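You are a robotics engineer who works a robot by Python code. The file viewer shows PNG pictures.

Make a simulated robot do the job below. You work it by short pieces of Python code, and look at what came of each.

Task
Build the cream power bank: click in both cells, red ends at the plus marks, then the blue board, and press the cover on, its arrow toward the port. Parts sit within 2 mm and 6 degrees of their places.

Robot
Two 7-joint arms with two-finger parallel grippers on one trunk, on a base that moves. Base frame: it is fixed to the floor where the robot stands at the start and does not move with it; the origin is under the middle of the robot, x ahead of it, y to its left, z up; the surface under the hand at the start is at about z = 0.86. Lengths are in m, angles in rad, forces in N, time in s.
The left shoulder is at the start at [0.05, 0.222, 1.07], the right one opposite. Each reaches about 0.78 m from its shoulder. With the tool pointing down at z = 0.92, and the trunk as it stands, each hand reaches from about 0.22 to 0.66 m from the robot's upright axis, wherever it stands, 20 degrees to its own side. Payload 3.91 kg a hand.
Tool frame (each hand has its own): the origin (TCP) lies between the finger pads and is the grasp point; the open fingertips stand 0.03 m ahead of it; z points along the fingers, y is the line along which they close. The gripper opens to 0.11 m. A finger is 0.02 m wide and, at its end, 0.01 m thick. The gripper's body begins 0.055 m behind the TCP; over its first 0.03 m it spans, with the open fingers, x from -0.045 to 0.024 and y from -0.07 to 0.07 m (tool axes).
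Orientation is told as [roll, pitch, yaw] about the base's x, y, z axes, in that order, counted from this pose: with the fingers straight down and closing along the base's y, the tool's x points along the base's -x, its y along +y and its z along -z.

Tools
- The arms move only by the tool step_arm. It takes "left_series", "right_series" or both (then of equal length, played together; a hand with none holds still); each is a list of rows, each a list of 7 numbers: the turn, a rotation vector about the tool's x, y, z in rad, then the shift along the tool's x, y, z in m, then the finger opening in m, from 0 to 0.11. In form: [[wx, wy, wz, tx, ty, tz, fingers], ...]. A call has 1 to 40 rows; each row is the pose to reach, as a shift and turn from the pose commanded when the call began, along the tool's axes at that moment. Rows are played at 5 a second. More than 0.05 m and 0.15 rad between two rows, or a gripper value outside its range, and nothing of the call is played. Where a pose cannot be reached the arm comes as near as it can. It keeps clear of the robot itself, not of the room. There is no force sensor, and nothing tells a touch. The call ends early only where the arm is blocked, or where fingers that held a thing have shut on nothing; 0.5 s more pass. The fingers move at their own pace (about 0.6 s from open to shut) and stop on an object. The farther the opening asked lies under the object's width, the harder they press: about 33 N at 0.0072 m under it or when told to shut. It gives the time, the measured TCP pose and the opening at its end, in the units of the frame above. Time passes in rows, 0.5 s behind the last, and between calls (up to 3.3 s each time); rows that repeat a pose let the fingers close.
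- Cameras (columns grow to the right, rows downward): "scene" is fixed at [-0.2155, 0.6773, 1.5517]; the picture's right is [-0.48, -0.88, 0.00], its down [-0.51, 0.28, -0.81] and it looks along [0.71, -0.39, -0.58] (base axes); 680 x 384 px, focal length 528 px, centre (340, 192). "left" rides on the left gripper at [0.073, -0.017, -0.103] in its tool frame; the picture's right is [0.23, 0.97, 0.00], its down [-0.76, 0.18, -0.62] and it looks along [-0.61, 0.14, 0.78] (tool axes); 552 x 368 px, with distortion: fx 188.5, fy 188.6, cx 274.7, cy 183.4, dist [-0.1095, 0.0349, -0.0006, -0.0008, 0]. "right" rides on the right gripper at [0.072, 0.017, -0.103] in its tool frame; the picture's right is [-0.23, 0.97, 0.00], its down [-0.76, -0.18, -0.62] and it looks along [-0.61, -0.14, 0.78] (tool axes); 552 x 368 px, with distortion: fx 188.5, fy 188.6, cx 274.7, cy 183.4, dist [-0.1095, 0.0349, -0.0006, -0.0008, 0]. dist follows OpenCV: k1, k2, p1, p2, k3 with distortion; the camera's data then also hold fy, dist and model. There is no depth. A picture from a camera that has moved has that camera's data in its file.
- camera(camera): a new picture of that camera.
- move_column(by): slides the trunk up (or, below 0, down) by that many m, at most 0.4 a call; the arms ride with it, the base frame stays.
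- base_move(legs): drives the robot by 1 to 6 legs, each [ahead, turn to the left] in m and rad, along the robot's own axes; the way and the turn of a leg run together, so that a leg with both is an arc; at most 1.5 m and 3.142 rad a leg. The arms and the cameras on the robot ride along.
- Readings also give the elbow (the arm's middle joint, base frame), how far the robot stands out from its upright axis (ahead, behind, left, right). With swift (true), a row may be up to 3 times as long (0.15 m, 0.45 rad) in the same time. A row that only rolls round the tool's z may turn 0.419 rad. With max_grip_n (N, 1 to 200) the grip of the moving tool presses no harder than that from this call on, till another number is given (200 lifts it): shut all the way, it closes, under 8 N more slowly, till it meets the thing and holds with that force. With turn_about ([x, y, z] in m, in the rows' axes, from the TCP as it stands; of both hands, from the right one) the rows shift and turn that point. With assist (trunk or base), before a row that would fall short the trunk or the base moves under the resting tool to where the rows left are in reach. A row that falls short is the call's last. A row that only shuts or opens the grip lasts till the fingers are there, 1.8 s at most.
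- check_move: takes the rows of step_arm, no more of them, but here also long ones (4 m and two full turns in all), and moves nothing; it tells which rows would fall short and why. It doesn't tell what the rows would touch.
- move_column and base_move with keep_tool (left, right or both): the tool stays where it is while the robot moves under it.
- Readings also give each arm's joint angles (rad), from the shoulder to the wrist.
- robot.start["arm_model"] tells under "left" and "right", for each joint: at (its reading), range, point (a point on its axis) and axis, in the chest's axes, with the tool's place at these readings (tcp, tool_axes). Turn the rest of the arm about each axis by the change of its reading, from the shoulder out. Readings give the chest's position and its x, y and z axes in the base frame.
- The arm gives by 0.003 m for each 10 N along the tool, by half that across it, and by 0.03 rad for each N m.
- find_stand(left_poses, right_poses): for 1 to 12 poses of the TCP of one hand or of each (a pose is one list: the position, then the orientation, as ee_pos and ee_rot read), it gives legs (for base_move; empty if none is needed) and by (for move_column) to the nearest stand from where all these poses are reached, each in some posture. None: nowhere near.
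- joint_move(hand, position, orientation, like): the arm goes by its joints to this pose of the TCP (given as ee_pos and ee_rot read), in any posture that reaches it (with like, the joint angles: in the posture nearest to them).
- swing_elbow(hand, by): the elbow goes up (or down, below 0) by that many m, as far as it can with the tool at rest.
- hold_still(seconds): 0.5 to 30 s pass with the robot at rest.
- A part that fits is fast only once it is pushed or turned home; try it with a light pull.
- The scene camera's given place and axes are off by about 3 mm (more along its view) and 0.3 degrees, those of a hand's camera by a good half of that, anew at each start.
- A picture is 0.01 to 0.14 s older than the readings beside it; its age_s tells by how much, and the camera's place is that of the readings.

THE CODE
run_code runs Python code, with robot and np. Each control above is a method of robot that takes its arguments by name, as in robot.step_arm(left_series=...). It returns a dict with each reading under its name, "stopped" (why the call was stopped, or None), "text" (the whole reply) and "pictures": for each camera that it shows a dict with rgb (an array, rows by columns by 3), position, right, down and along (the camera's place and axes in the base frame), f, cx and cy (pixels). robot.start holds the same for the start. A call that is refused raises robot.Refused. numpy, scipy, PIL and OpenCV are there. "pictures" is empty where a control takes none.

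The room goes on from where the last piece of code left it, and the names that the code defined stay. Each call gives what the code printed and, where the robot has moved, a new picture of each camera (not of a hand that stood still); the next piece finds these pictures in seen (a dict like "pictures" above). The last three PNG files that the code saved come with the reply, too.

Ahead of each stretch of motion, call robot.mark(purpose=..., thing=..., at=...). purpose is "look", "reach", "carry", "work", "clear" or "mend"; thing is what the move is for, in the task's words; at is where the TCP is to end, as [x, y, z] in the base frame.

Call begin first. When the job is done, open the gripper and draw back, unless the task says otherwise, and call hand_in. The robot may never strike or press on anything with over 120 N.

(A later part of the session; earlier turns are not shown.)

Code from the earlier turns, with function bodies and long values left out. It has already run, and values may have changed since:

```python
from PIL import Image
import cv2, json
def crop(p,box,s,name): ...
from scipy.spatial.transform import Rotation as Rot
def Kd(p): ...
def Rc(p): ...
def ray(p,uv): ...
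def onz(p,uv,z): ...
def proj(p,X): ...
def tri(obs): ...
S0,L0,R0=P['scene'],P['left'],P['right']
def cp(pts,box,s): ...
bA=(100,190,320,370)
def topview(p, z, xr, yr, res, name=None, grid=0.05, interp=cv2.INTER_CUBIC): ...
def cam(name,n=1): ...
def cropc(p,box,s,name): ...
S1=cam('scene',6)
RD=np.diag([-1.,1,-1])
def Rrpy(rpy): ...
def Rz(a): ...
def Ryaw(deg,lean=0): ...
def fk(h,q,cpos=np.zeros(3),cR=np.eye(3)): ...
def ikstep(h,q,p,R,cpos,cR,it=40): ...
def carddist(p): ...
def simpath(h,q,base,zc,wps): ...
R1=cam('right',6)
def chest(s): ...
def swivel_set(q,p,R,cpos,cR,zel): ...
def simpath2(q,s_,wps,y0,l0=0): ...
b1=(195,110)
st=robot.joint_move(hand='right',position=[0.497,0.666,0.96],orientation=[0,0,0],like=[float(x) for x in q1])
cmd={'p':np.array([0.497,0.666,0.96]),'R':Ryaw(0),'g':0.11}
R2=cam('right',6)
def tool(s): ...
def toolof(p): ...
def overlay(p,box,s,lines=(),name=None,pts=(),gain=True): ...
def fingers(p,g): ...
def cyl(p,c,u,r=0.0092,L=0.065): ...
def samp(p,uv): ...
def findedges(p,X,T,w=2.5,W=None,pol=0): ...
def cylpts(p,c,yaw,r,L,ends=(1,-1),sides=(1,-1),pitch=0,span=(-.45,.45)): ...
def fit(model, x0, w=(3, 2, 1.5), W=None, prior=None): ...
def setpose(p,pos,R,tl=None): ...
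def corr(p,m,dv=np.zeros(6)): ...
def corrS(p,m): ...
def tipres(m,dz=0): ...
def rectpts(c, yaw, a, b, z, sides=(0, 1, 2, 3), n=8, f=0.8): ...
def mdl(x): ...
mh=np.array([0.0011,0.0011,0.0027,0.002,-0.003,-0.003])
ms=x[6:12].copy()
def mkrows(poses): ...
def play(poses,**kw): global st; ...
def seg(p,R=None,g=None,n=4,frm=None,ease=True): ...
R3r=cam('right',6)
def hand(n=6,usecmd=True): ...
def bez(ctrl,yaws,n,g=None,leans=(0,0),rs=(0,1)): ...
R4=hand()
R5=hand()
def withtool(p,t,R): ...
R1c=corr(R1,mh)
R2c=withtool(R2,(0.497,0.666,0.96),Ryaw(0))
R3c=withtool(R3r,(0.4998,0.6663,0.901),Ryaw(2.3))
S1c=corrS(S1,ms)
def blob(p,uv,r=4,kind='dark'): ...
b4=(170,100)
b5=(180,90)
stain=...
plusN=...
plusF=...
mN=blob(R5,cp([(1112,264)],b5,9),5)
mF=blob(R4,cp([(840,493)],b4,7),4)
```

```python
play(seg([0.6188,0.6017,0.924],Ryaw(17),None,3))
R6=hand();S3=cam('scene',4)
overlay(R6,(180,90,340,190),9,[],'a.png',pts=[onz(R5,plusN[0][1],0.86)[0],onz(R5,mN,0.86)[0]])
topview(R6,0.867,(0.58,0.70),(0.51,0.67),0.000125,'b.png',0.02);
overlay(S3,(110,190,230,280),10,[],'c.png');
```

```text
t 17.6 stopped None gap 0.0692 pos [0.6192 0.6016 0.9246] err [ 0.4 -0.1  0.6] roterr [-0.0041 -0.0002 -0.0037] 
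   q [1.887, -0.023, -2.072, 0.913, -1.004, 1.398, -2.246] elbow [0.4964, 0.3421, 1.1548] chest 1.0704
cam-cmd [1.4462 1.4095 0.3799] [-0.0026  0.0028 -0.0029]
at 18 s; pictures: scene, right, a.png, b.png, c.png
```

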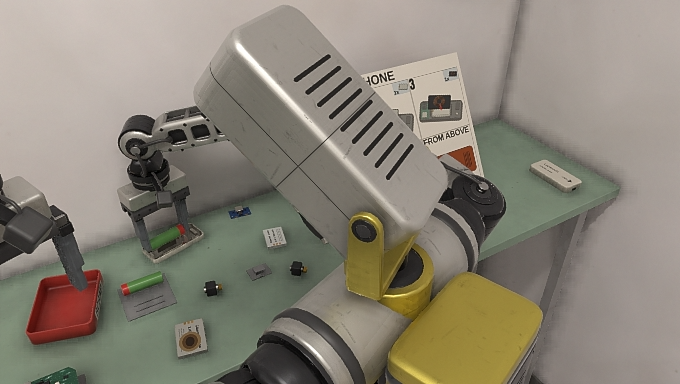

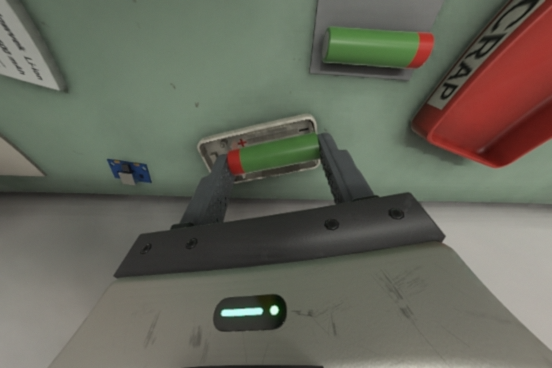

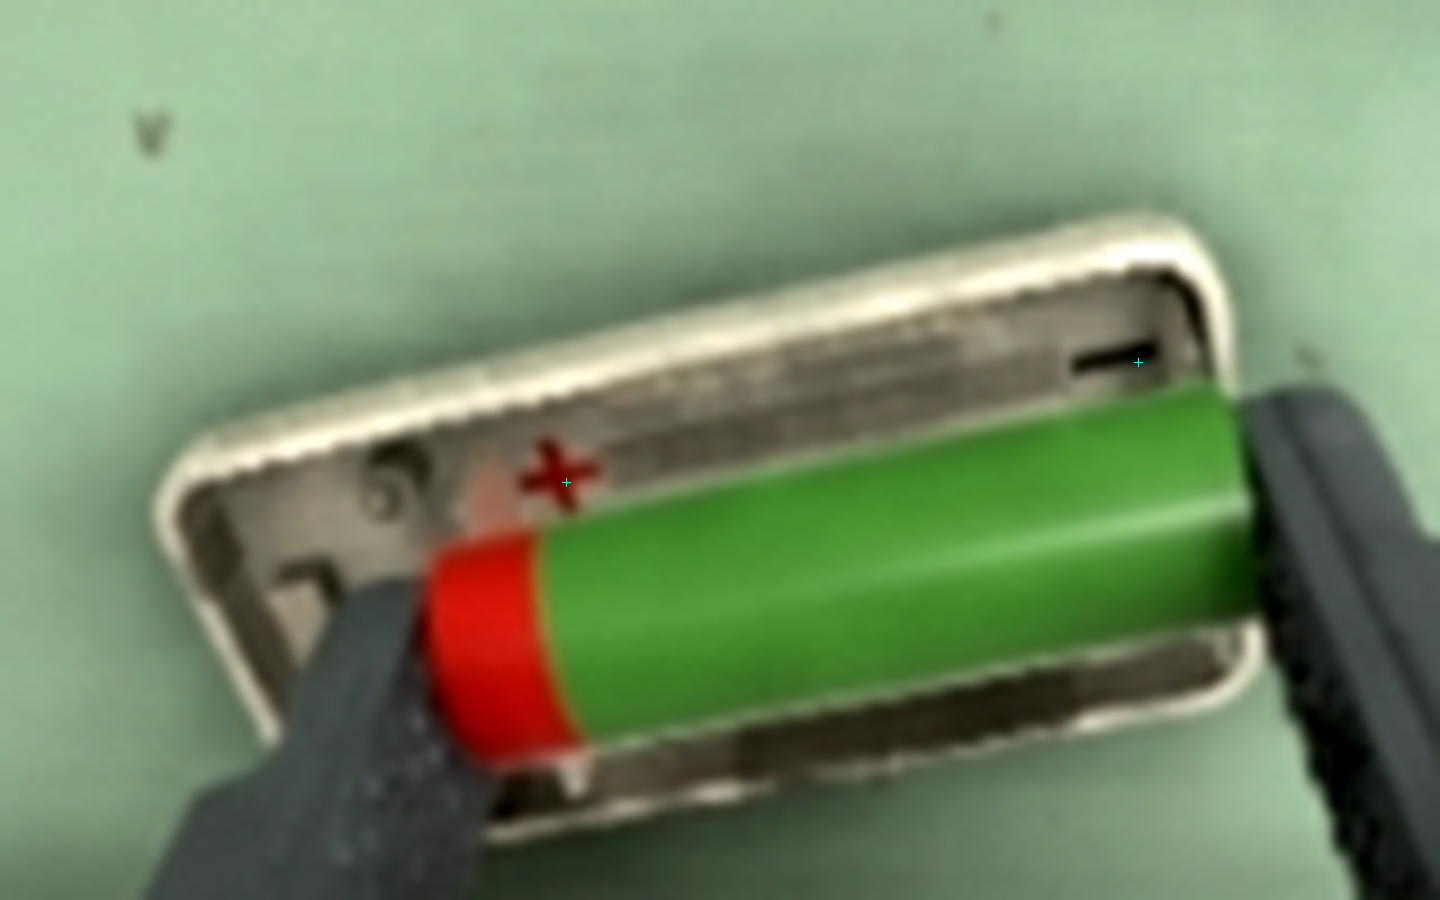

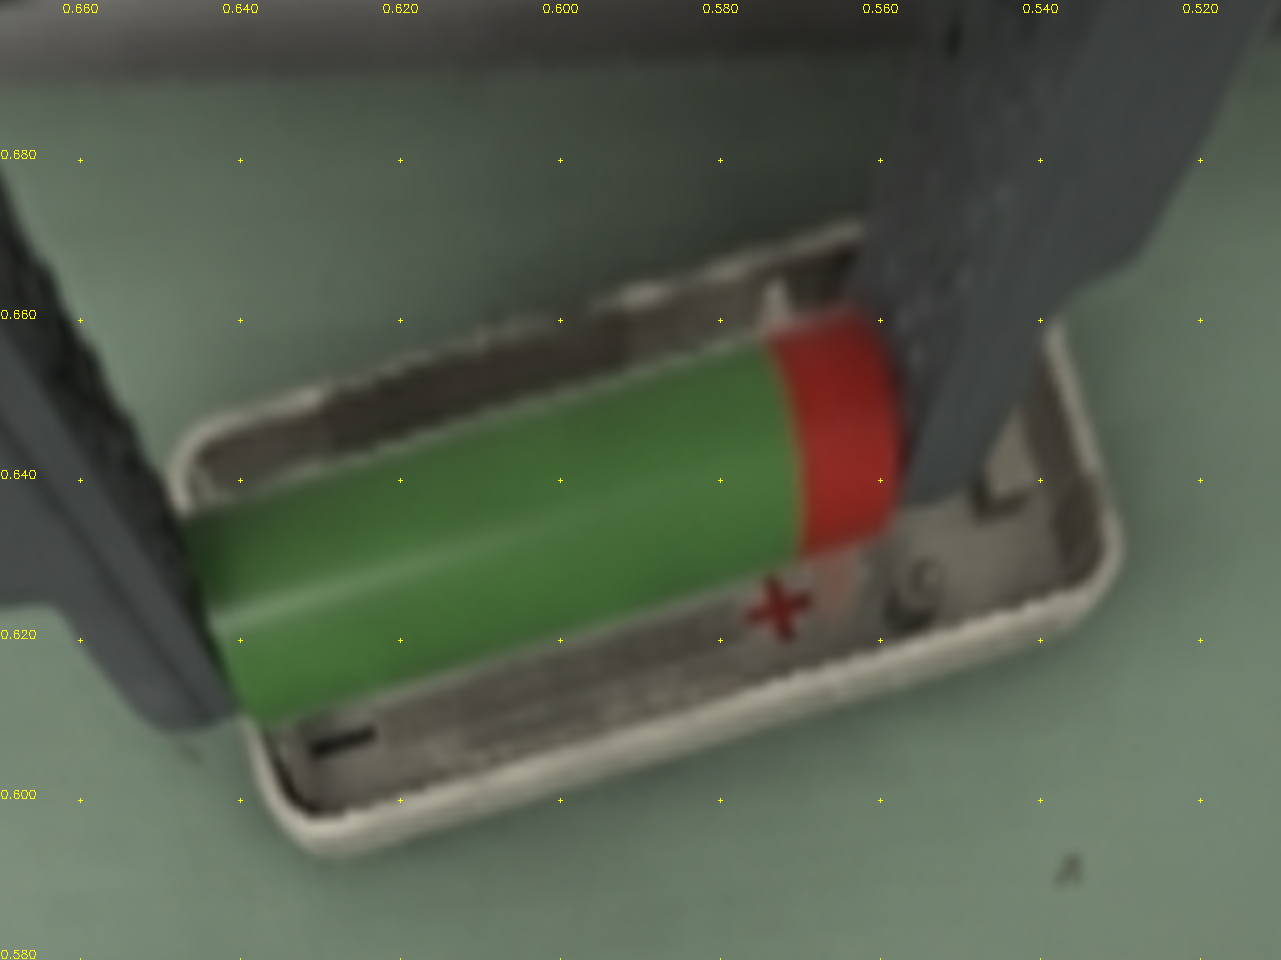

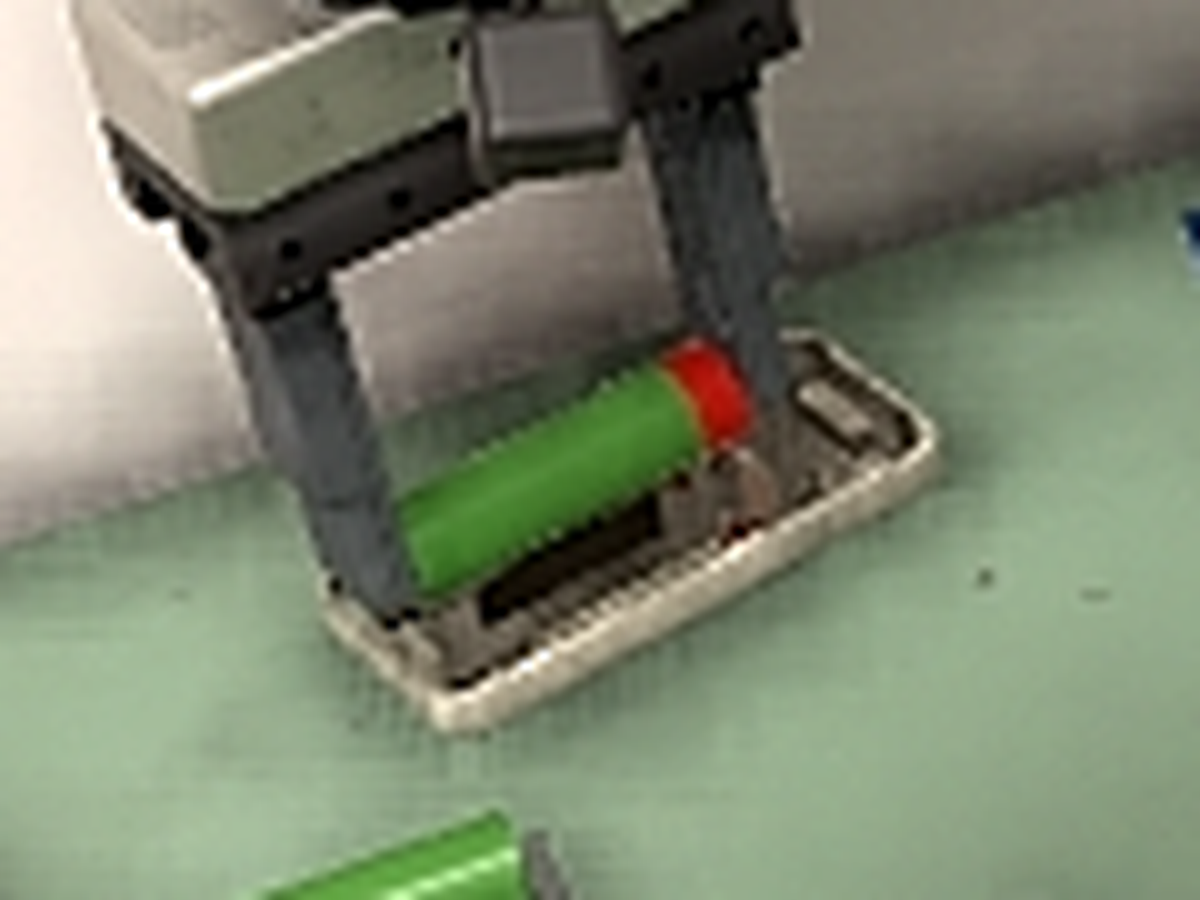

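```python
def marks(p,uvp,uvm,zs=(0.859,0.860,0.861,0.862)):
    for z in zs:
        a,b=onz(p,[uvp,uvm],z);t,R=p['tool']
        print(z,(a+b)/2,'len %.4f yaw %.2f'%(np.linalg.norm(a-b),np.degrees(np.arctan2(a[0]-b[0],b[1]-a[1]))),'in tool',R.T@((a+b)/2-t))
marks(R5,*cp([(598,376),(1112,264)],b5,9));marks(R6,*cp([(558,477),(1114,358)],b5,9));marks(R4,*cp([(541,562),(840,493)],b4,7))
def localview(p,c,yaw,z,hw,hl,res,name=None,grid=0.005,gain=True):
    # picture up = local +x, picture left = local +y
    R=Rz(yaw);q=setpose(p,R.T@(p['position']-[c[0],c[1],0]),R.T@Rc(p))
    im=topview(q,z,(-hw,hw),(-hl,hl),res,None,0).astype(float)
    if gain: lo,hi=np.percentile(im,[0.5,99.8]);im=np.clip((im-lo)/(hi-lo),0,1)*255
    im=im.astype('u1')
    if grid:
        for gx in np.arange(-int(hw/grid),int(hw/grid)+1):
            r=int(round((hw-gx*grid)/res));cv2.putText(im,'%d'%round(gx*grid*1000),(0,r+4),0,0.4,(255,255,0),1)
            for gy in np.arange(-int(hl/grid),int(hl/grid)+1):
                c_=int(round((hl-gy*grid)/res));cv2.drawMarker(im,(c_,r),(255,255,0) if gx and gy else (0,255,255),cv2.MARKER_CROSS,4,1)
                if gx==0: cv2.putText(im,'%d'%round(gy*grid*1000),(c_-8,12),0,0.4,(255,255,0),1)
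    if name: Image.fromarray(im).save(name)
    return im
localview(R6,(0.6188,0.6017),np.radians(17),0.860,0.04,0.08,0.0001,'a.png')
localview(R6,(0.6188,0.6017),np.radians(17),0.869,0.045,0.08,0.0001,'b.png')
localview(R5,(0.6188,0.6017),np.radians(17),0.860,0.04,0.08,0.0001,'c.png');
```

```text
0.859 [0.62   0.6012 0.859 ] len 0.0602 yaw 16.84 in tool [0.0018 0.0008 0.086 ]
0.86 [0.6196 0.6012 0.86  ] len 0.0598 yaw 16.84 in tool [0.0022 0.0009 0.085 ]
0.861 [0.6192 0.6011 0.861 ] len 0.0595 yaw 16.84 in tool [0.0026 0.001  0.084 ]
0.862 [0.6188 0.6011 0.862 ] len 0.0592 yaw 16.84 in tool [0.003 0.001 0.083]
0.859 [0.6194 0.6    0.859 ] len 0.0600 yaw 16.96 in tool [-0.     -0.0018  0.065 ]
0.86 [0.6189 0.6    0.86  ] len 0.0596 yaw 16.96 in tool [ 0.0004 -0.0017  0.064 ]
0.861 [0.6184 0.6    0.861 ] len 0.0592 yaw 16.96 in tool [ 0.0008 -0.0015  0.063 ]
0.862 [0.618 0.6   0.862] len 0.0589 yaw 16.96 in tool [ 0.0013 -0.0014  0.062 ]
0.859 [0.6443 0.6079 0.859 ] len 0.0607 yaw 16.84 in tool [-0.0723 -0.0253  0.106 ]
0.86 [0.6435 0.6079 0.86  ] len 0.0604 yaw 16.84 in tool [-0.0716 -0.0251  0.105 ]
0.861 [0.6428 0.608  0.861 ] len 0.0601 yaw 16.84 in tool [-0.0709 -0.0249  0.104 ]
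0.862 [0.6421 0.608  0.862 ] len 0.0598 yaw 16.84 in tool [-0.0702 -0.0247  0.103 ]
at 18 s; pictures: a.png, b.png, c.png
```

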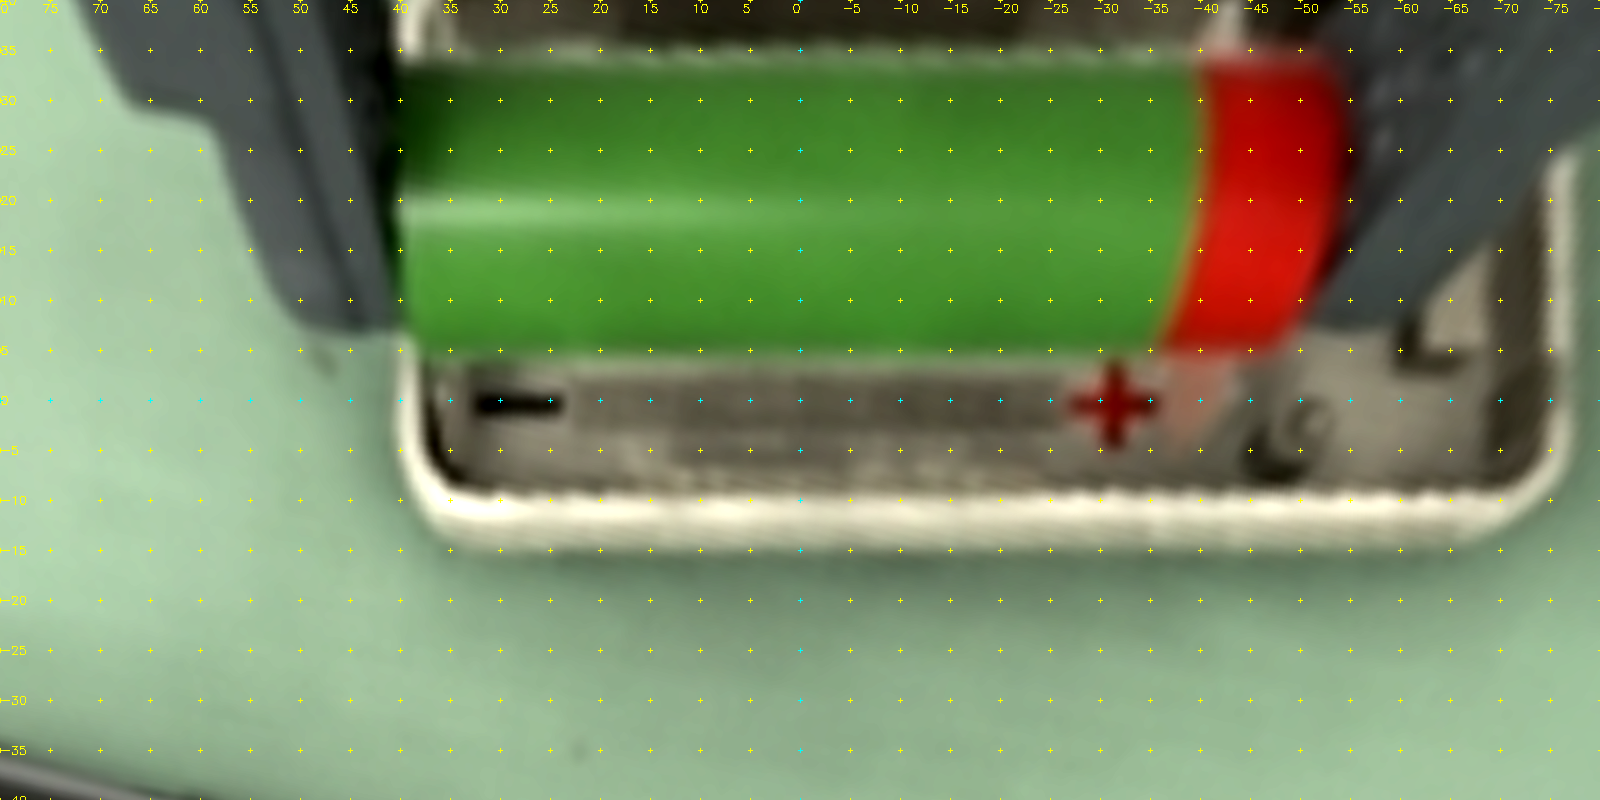

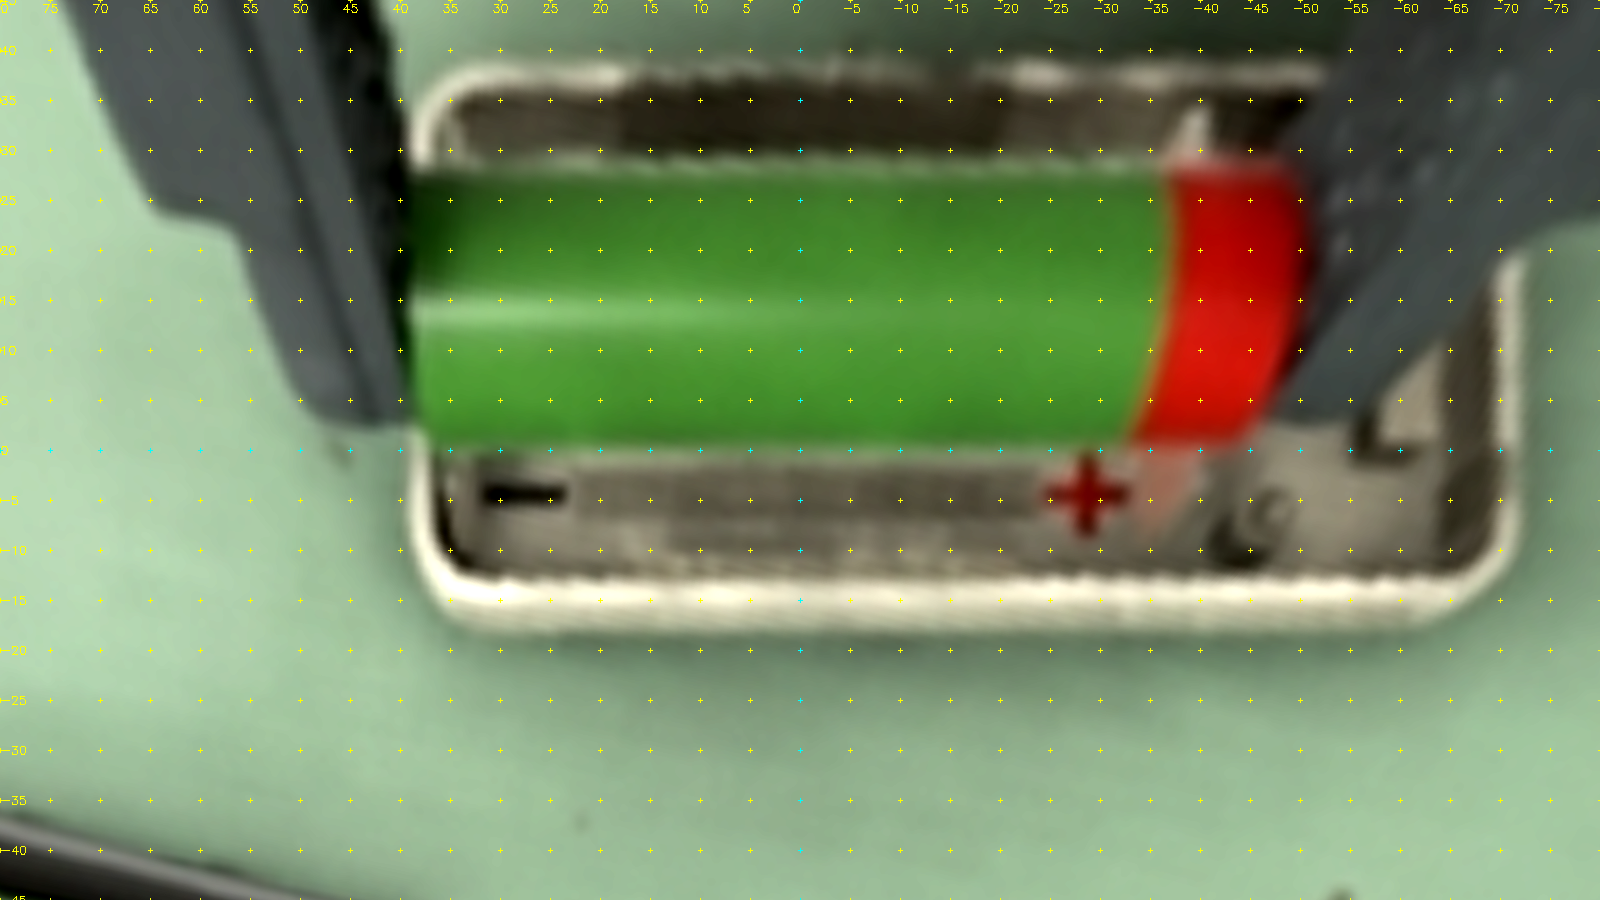

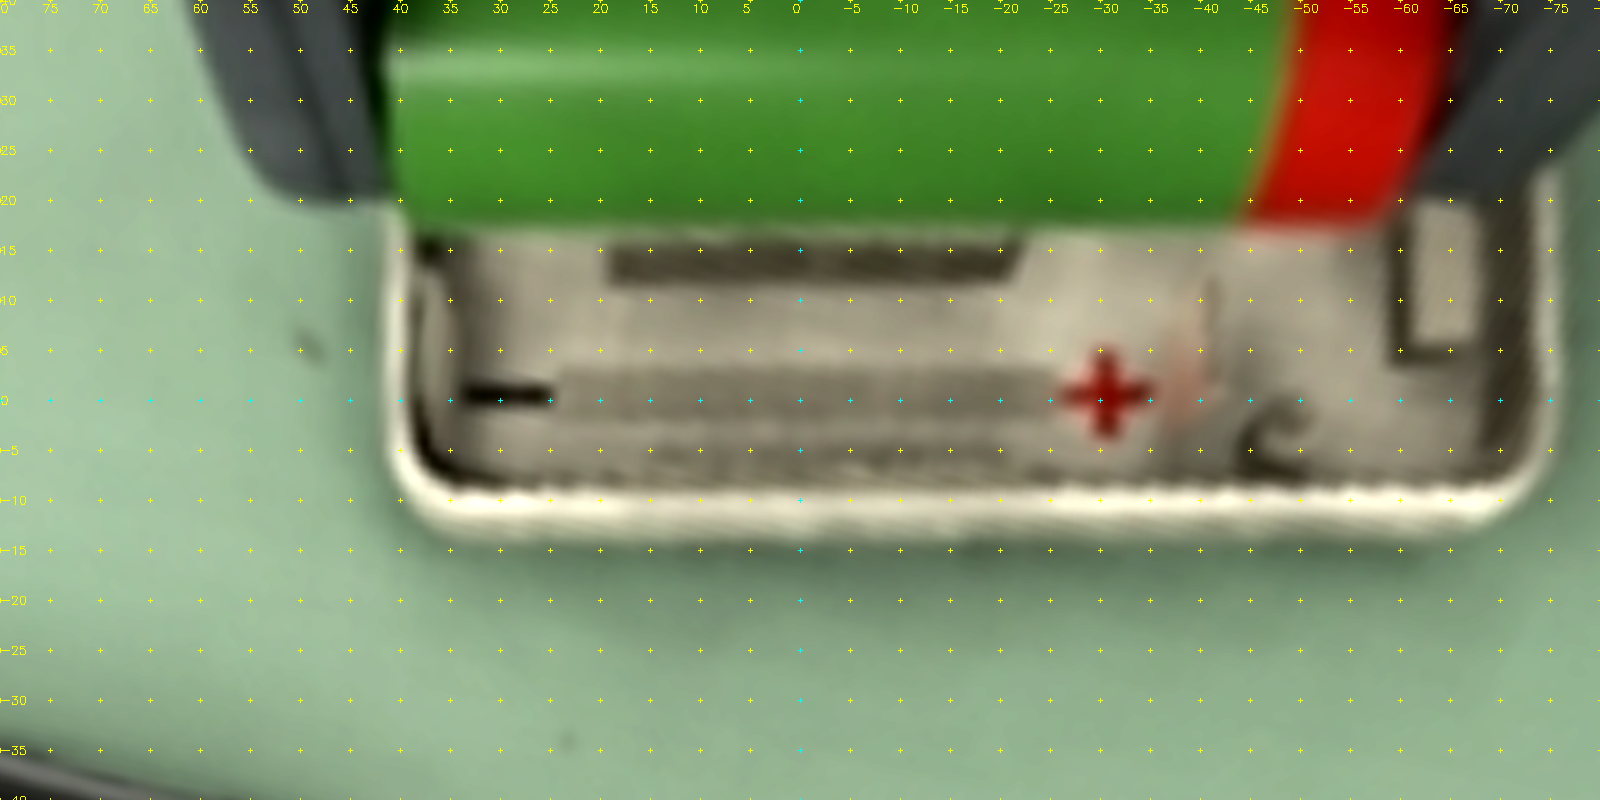

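```python
pN=cmd['p']+cmd['R']@[0.0007,-0.0013,0]
play([(np.r_[pN[:2],z],cmd['R'],cmd['g']) for z in (0.920,0.914,0.909,0.905)])
R7=hand();S4=cam('scene',4)
def held(p):
    t,R=p['tool'];q=setpose(p,RD@R.T@(p['position']-t),RD@R.T@Rc(p));xx,e=fit(lambda x:[(q,*cylpts(q,x[:3],x[3],0.0104,0.07))],[0,0,-0.0315,0]);print('held (local)',xx[:3]*1000,xx[3],e);return xx
held(R4);held(R6);held(R7)
overlay(R7,(180,100,340,200),9,[],'a.png')
localview(R7,pN,np.radians(17),0.869,0.045,0.08,0.0001,'b.png')
overlay(S4,(110,190,230,280),10,[],'c.png');
```

```text
t 18.7 stopped None gap 0.0692 pos [0.6192 0.5992 0.9083] err [ 0.6893 -1.0521  3.3   ] roterr [-0.0012  0.0007 -0.0057] 
   q [1.864, -0.012, -2.08, 0.935, -1.021, 1.363, -2.234] elbow [0.5006, 0.3409, 1.1478] chest 1.0706
cam-cmd [ 0.0869 -0.4555  2.7202] [-0.002   0.0023 -0.0025]
held (local) [  0.712   -0.2417 -32.0402] 0.0021951829985307073 0.189020579583077
held (local) [  1.1149  -0.3023 -31.7579] -0.001889760912658214 0.22854367480771592
held (local) [  0.9749  -0.2598 -31.5211] -0.012331470041869269 0.4881635930096738
at 19 s; pictures: scene, right, a.png, b.png, c.png
```

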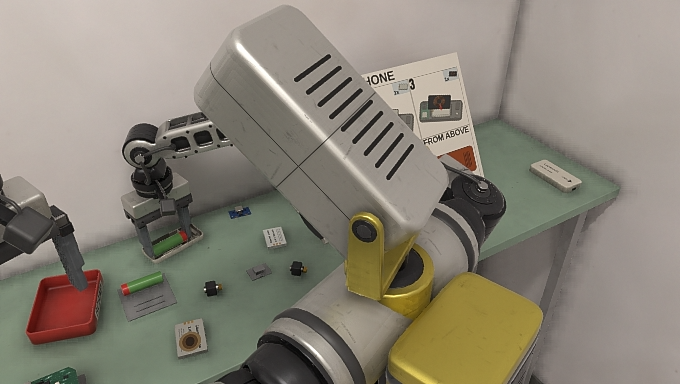

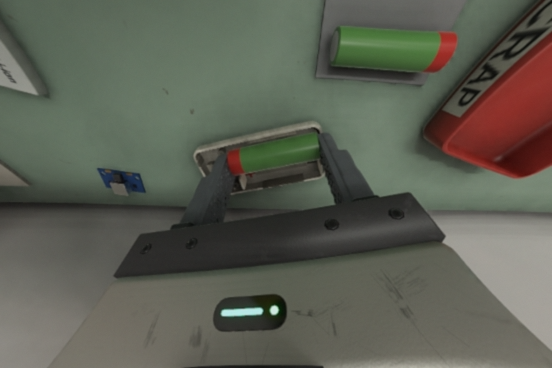

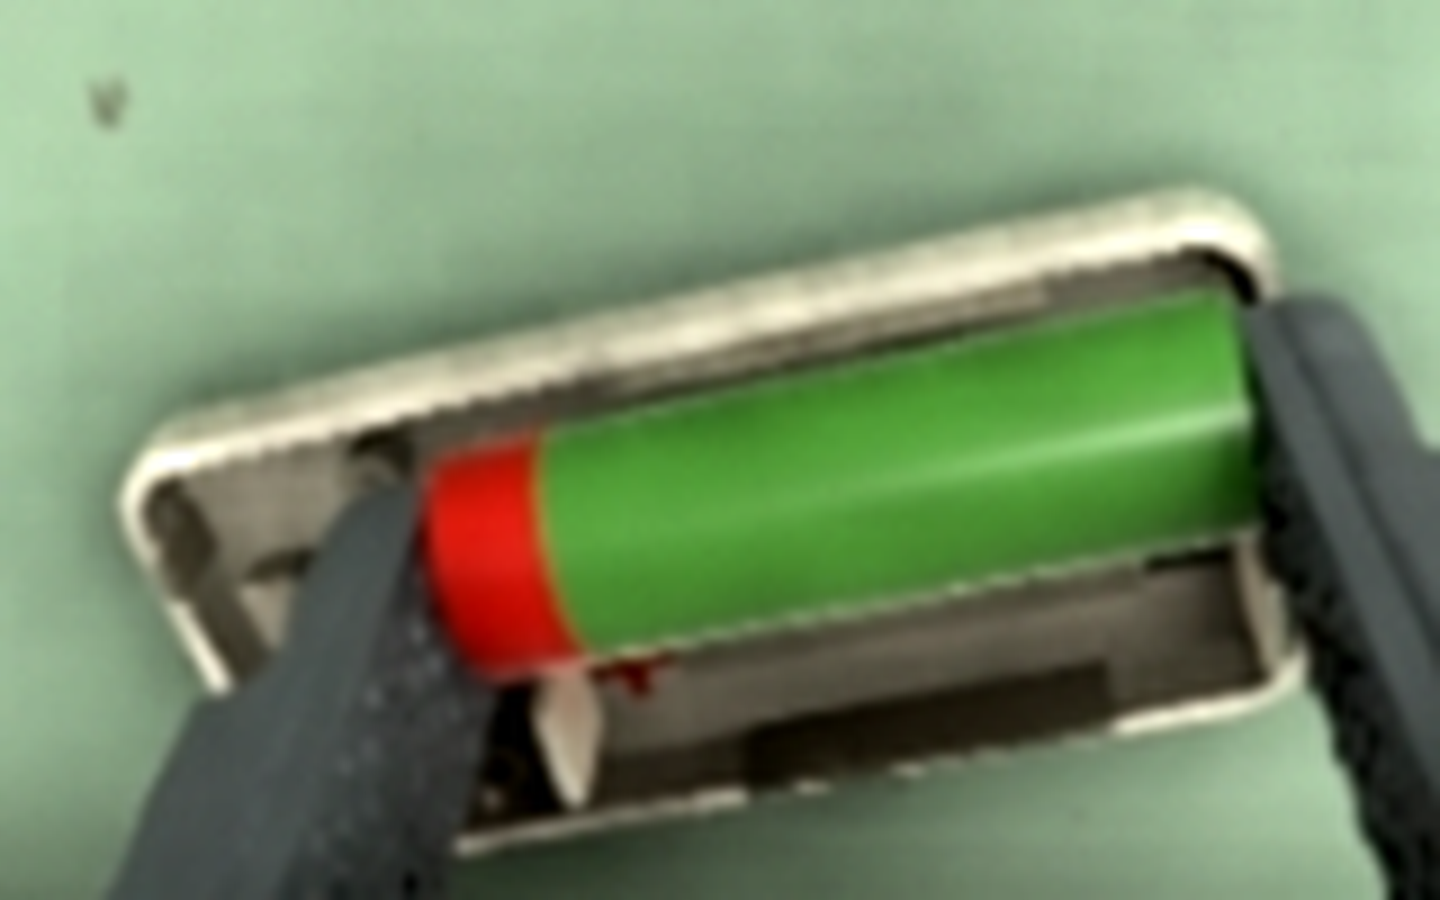

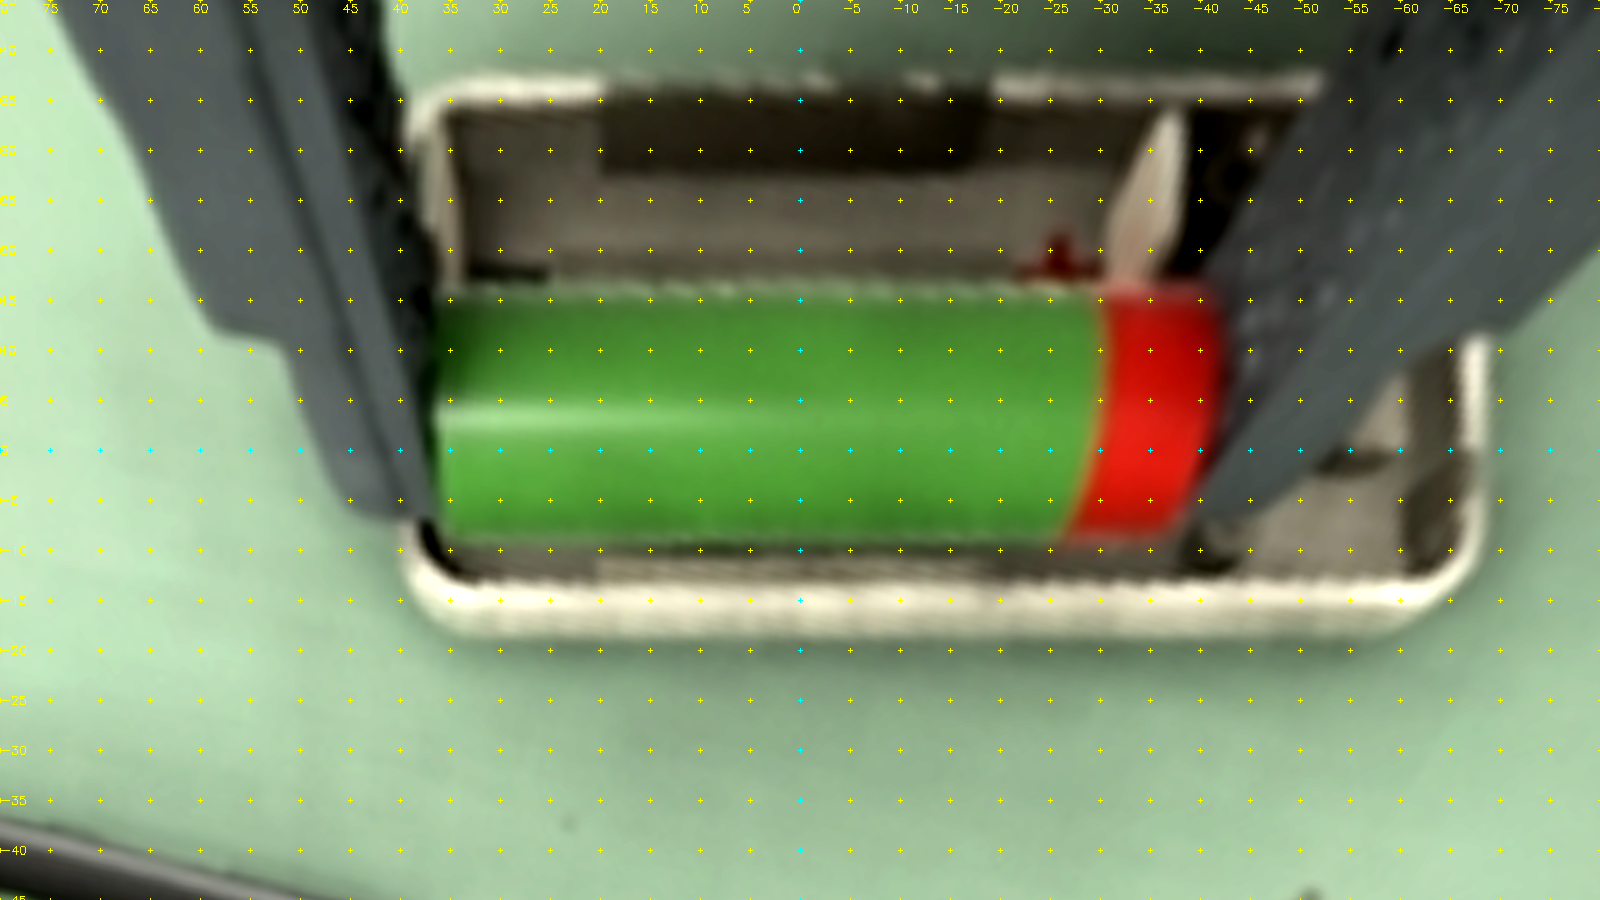

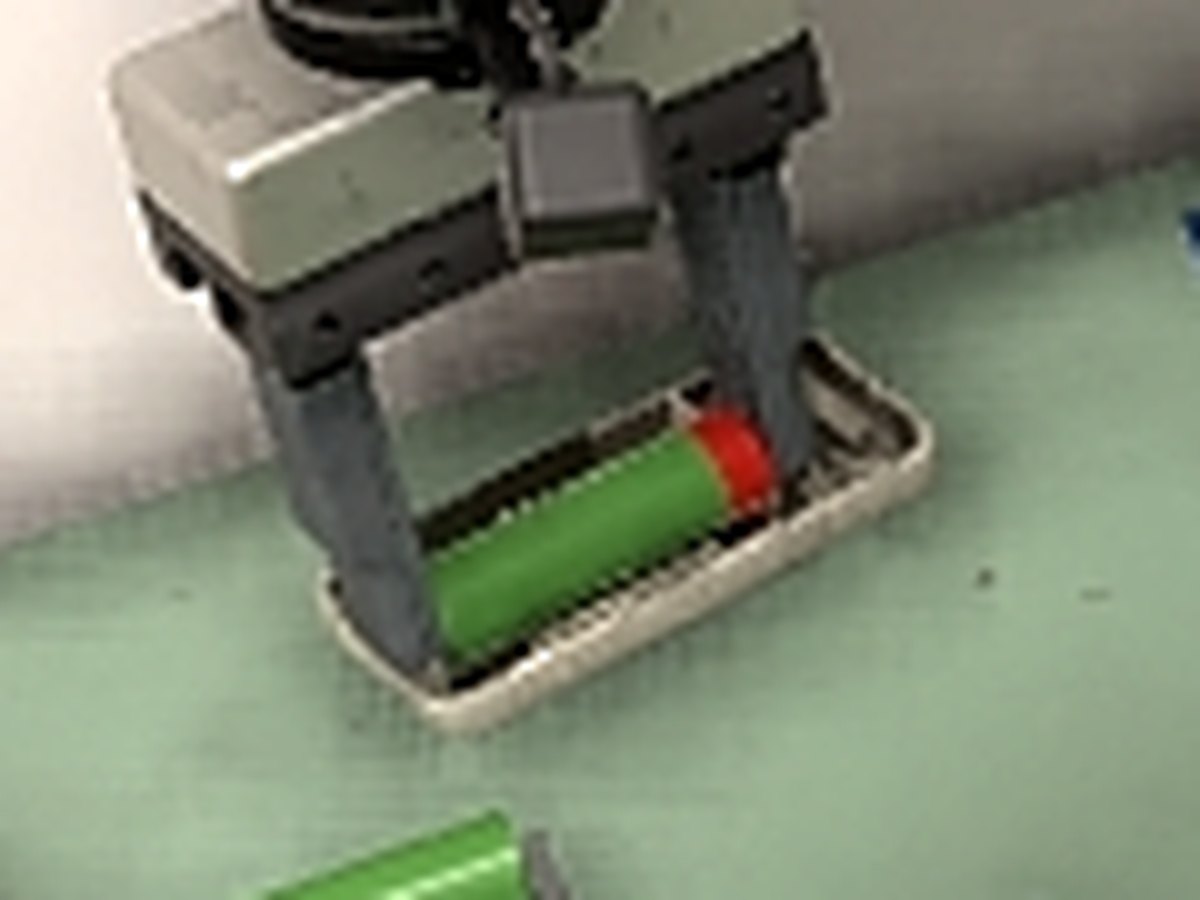

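```python
robot.mark(purpose='work',thing='first cell',at=[float(pN[0]),float(pN[1]),0.908])
P_=lambda z,g:(np.r_[pN[:2],z],cmd['R'],g)
play([P_(0.909,0.061),P_(0.909,0.078),P_(0.915,0.078),P_(0.922,0.078),P_(0.922,0.026)])
R8=hand();S5=cam('scene',4)
overlay(R8,(180,100,340,200),9,[],'a.png')
localview(R8,pN,np.radians(17),0.870,0.045,0.08,0.0001,'b.png')
overlay(S5,(110,190,230,280),10,[],'c.png');
```

```text
t 20.4 stopped None gap 0.0253 pos [0.6183 0.5992 0.9207] err [-0.2107 -1.0521 -1.3   ] roterr [ 0.0016  0.0015 -0.0007] 
   q [1.885, -0.009, -2.065, 0.934, -1.016, 1.391, -2.239] elbow [0.4993, 0.3411, 1.1539] chest 1.0704
cam-cmd [-0.8243  0.6563 -0.874 ] [-0.0021  0.0022  0.0018]
at 20 s; pictures: scene, right, a.png, b.png, c.png
```

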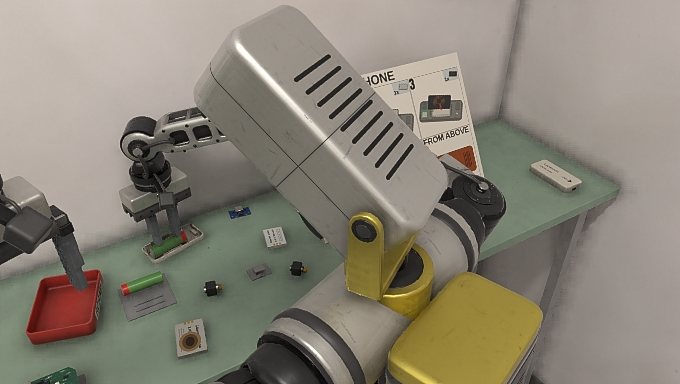

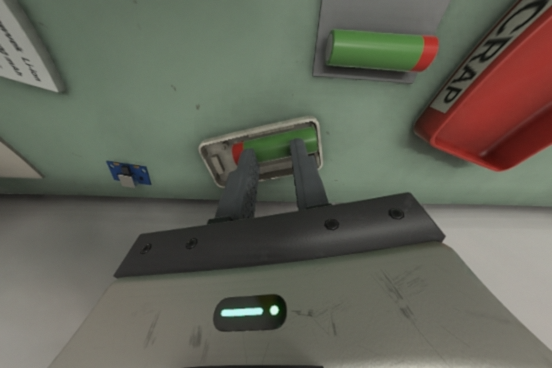

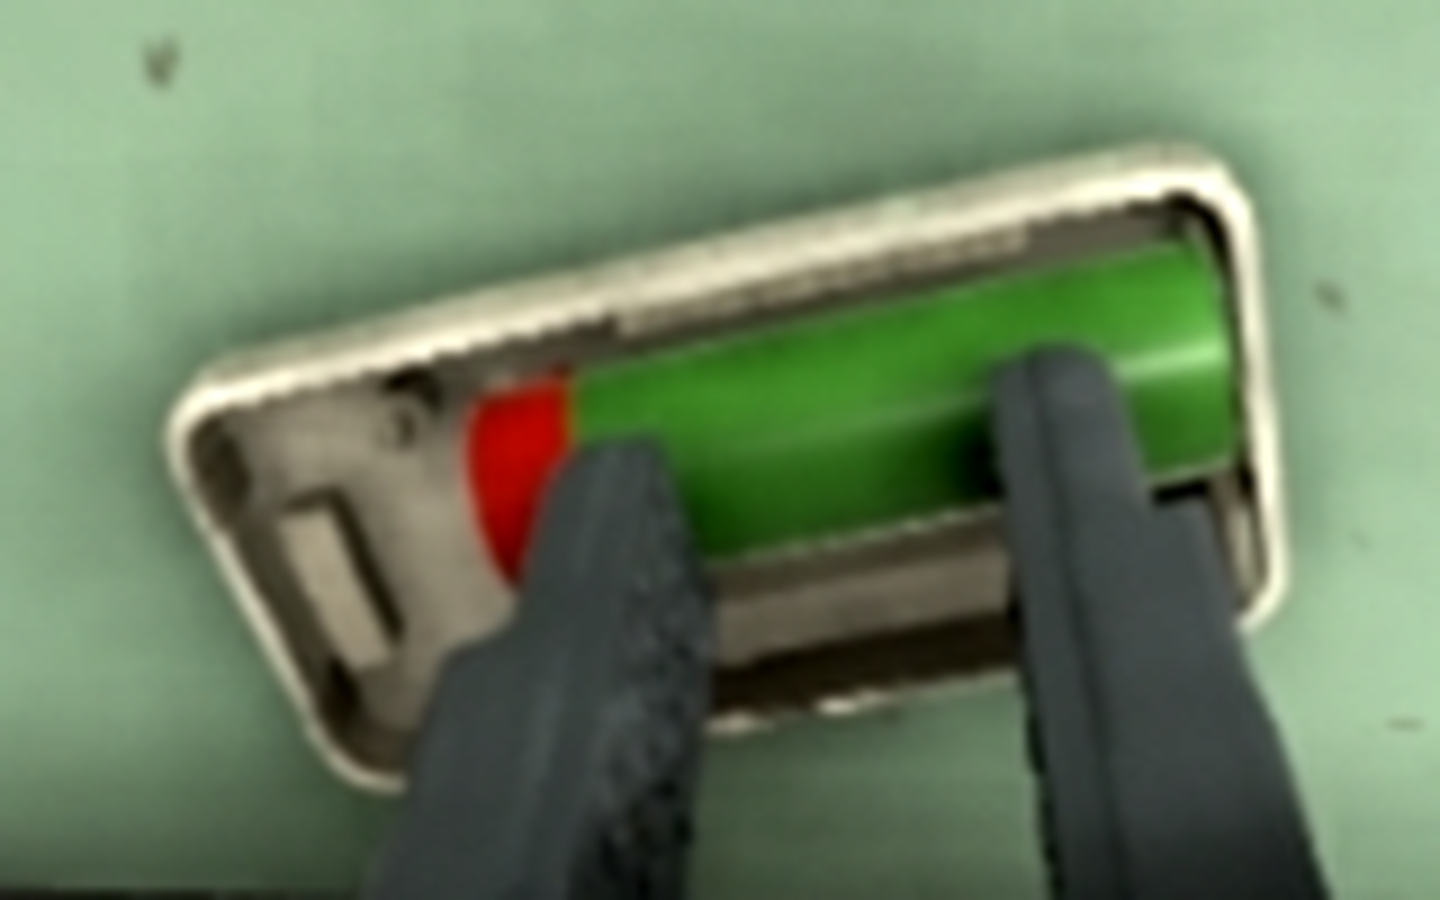

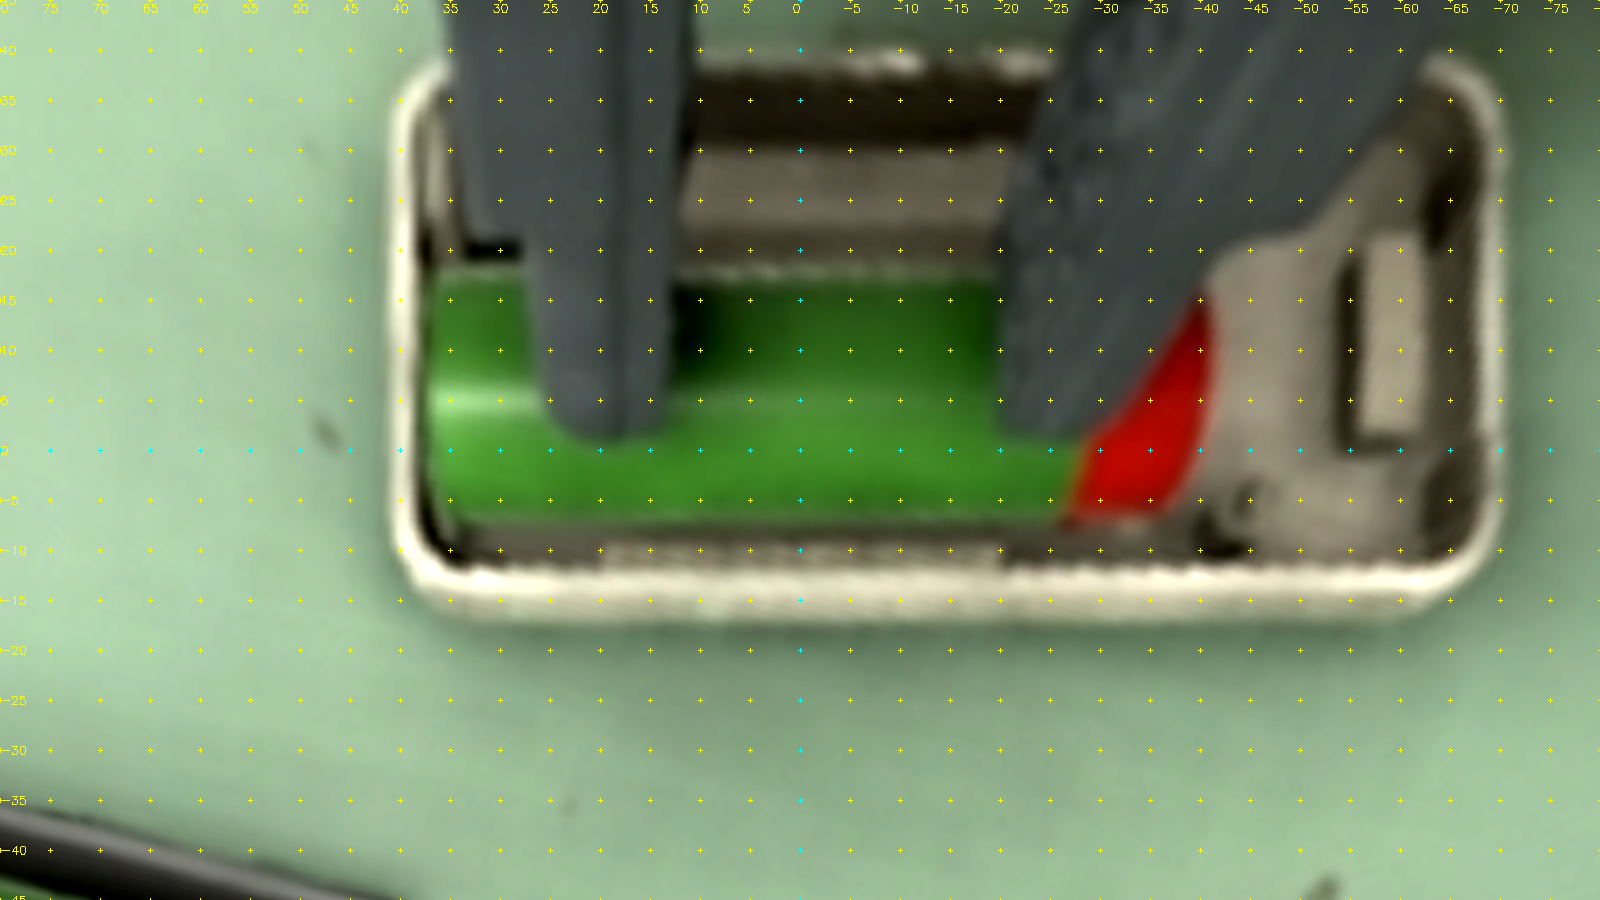

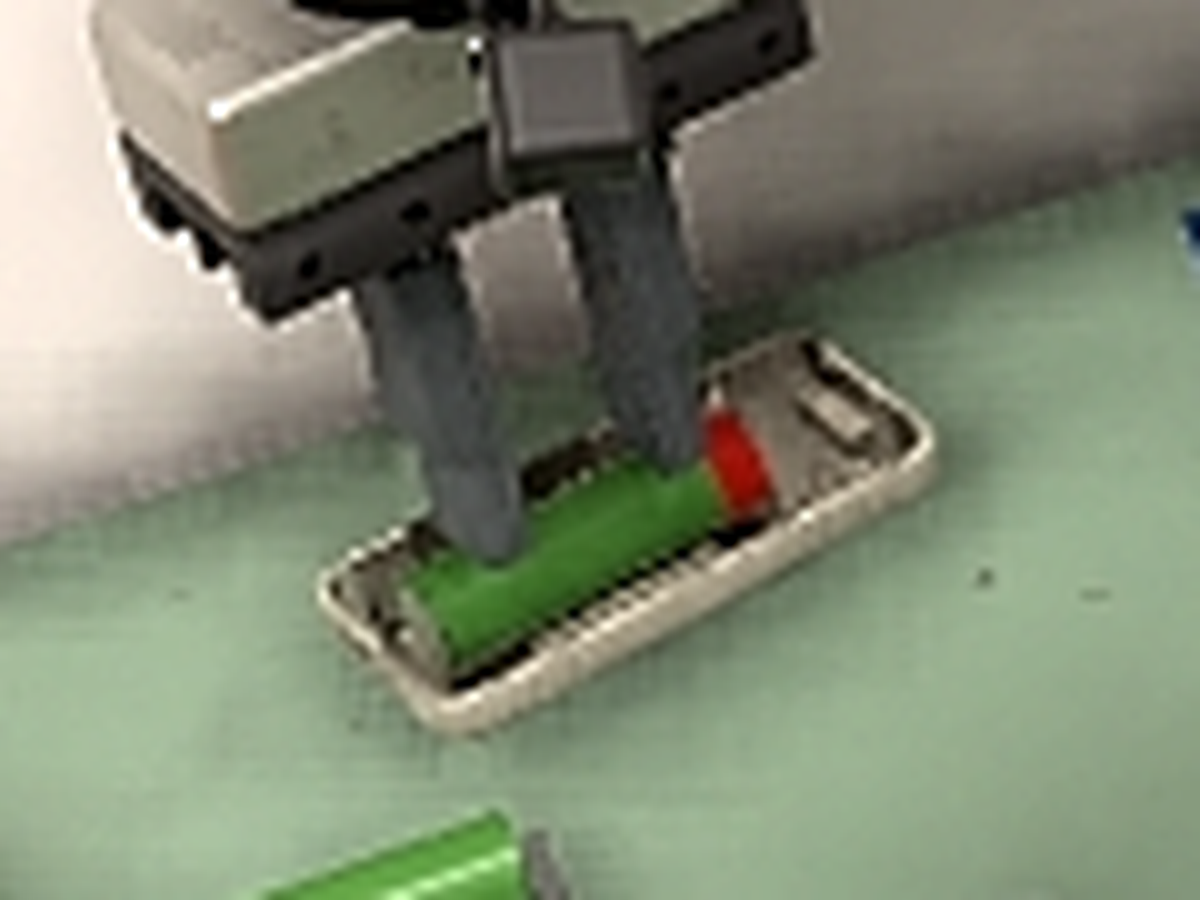

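```python
print(fit(lambda x:[(R8,*cylpts(R8,x[:3],x[3],0.0104,0.07,span=(-.2,.1)))],[0.619,0.6005,0.876,0.297]))
play([P_(z,0.026) for z in (0.917,0.913,0.909,0.905)])
R9=hand();S6=cam('scene',4)
overlay(R9,(180,100,340,200),9,[],'a.png')
def meas(p):
    t=(p['raw'][0]+p['meas'][0])/2;R=Rot.from_matrix([p['raw'][1],p['meas'][1]]).mean().as_matrix();return withtool(p,t,R)
localview(meas(R9),pN,np.radians(17),0.870,0.045,0.08,0.0001,'b.png')
overlay(S6,(110,190,230,280),10,[],'c.png');
```

```text
(array([0.6164, 0.6013, 0.8796, 0.3163]), np.float64(0.6139692510605288))
t 21.5 stopped None gap 0.0256 pos [0.6198 0.601  0.9136] err [1.2893 0.7479 8.6   ] roterr [ 0.0056 -0.0046 -0.0037] 
   q [1.868, -0.01, -2.068, 0.932, -1.028, 1.372, -2.238] elbow [0.5032, 0.3386, 1.1459] chest 1.0704
cam-cmd [ 1.2445 -0.4518  7.7476] [ 0.0045 -0.0071 -0.0008]
at 23 s; pictures: scene, right, a.png, b.png, c.png
```

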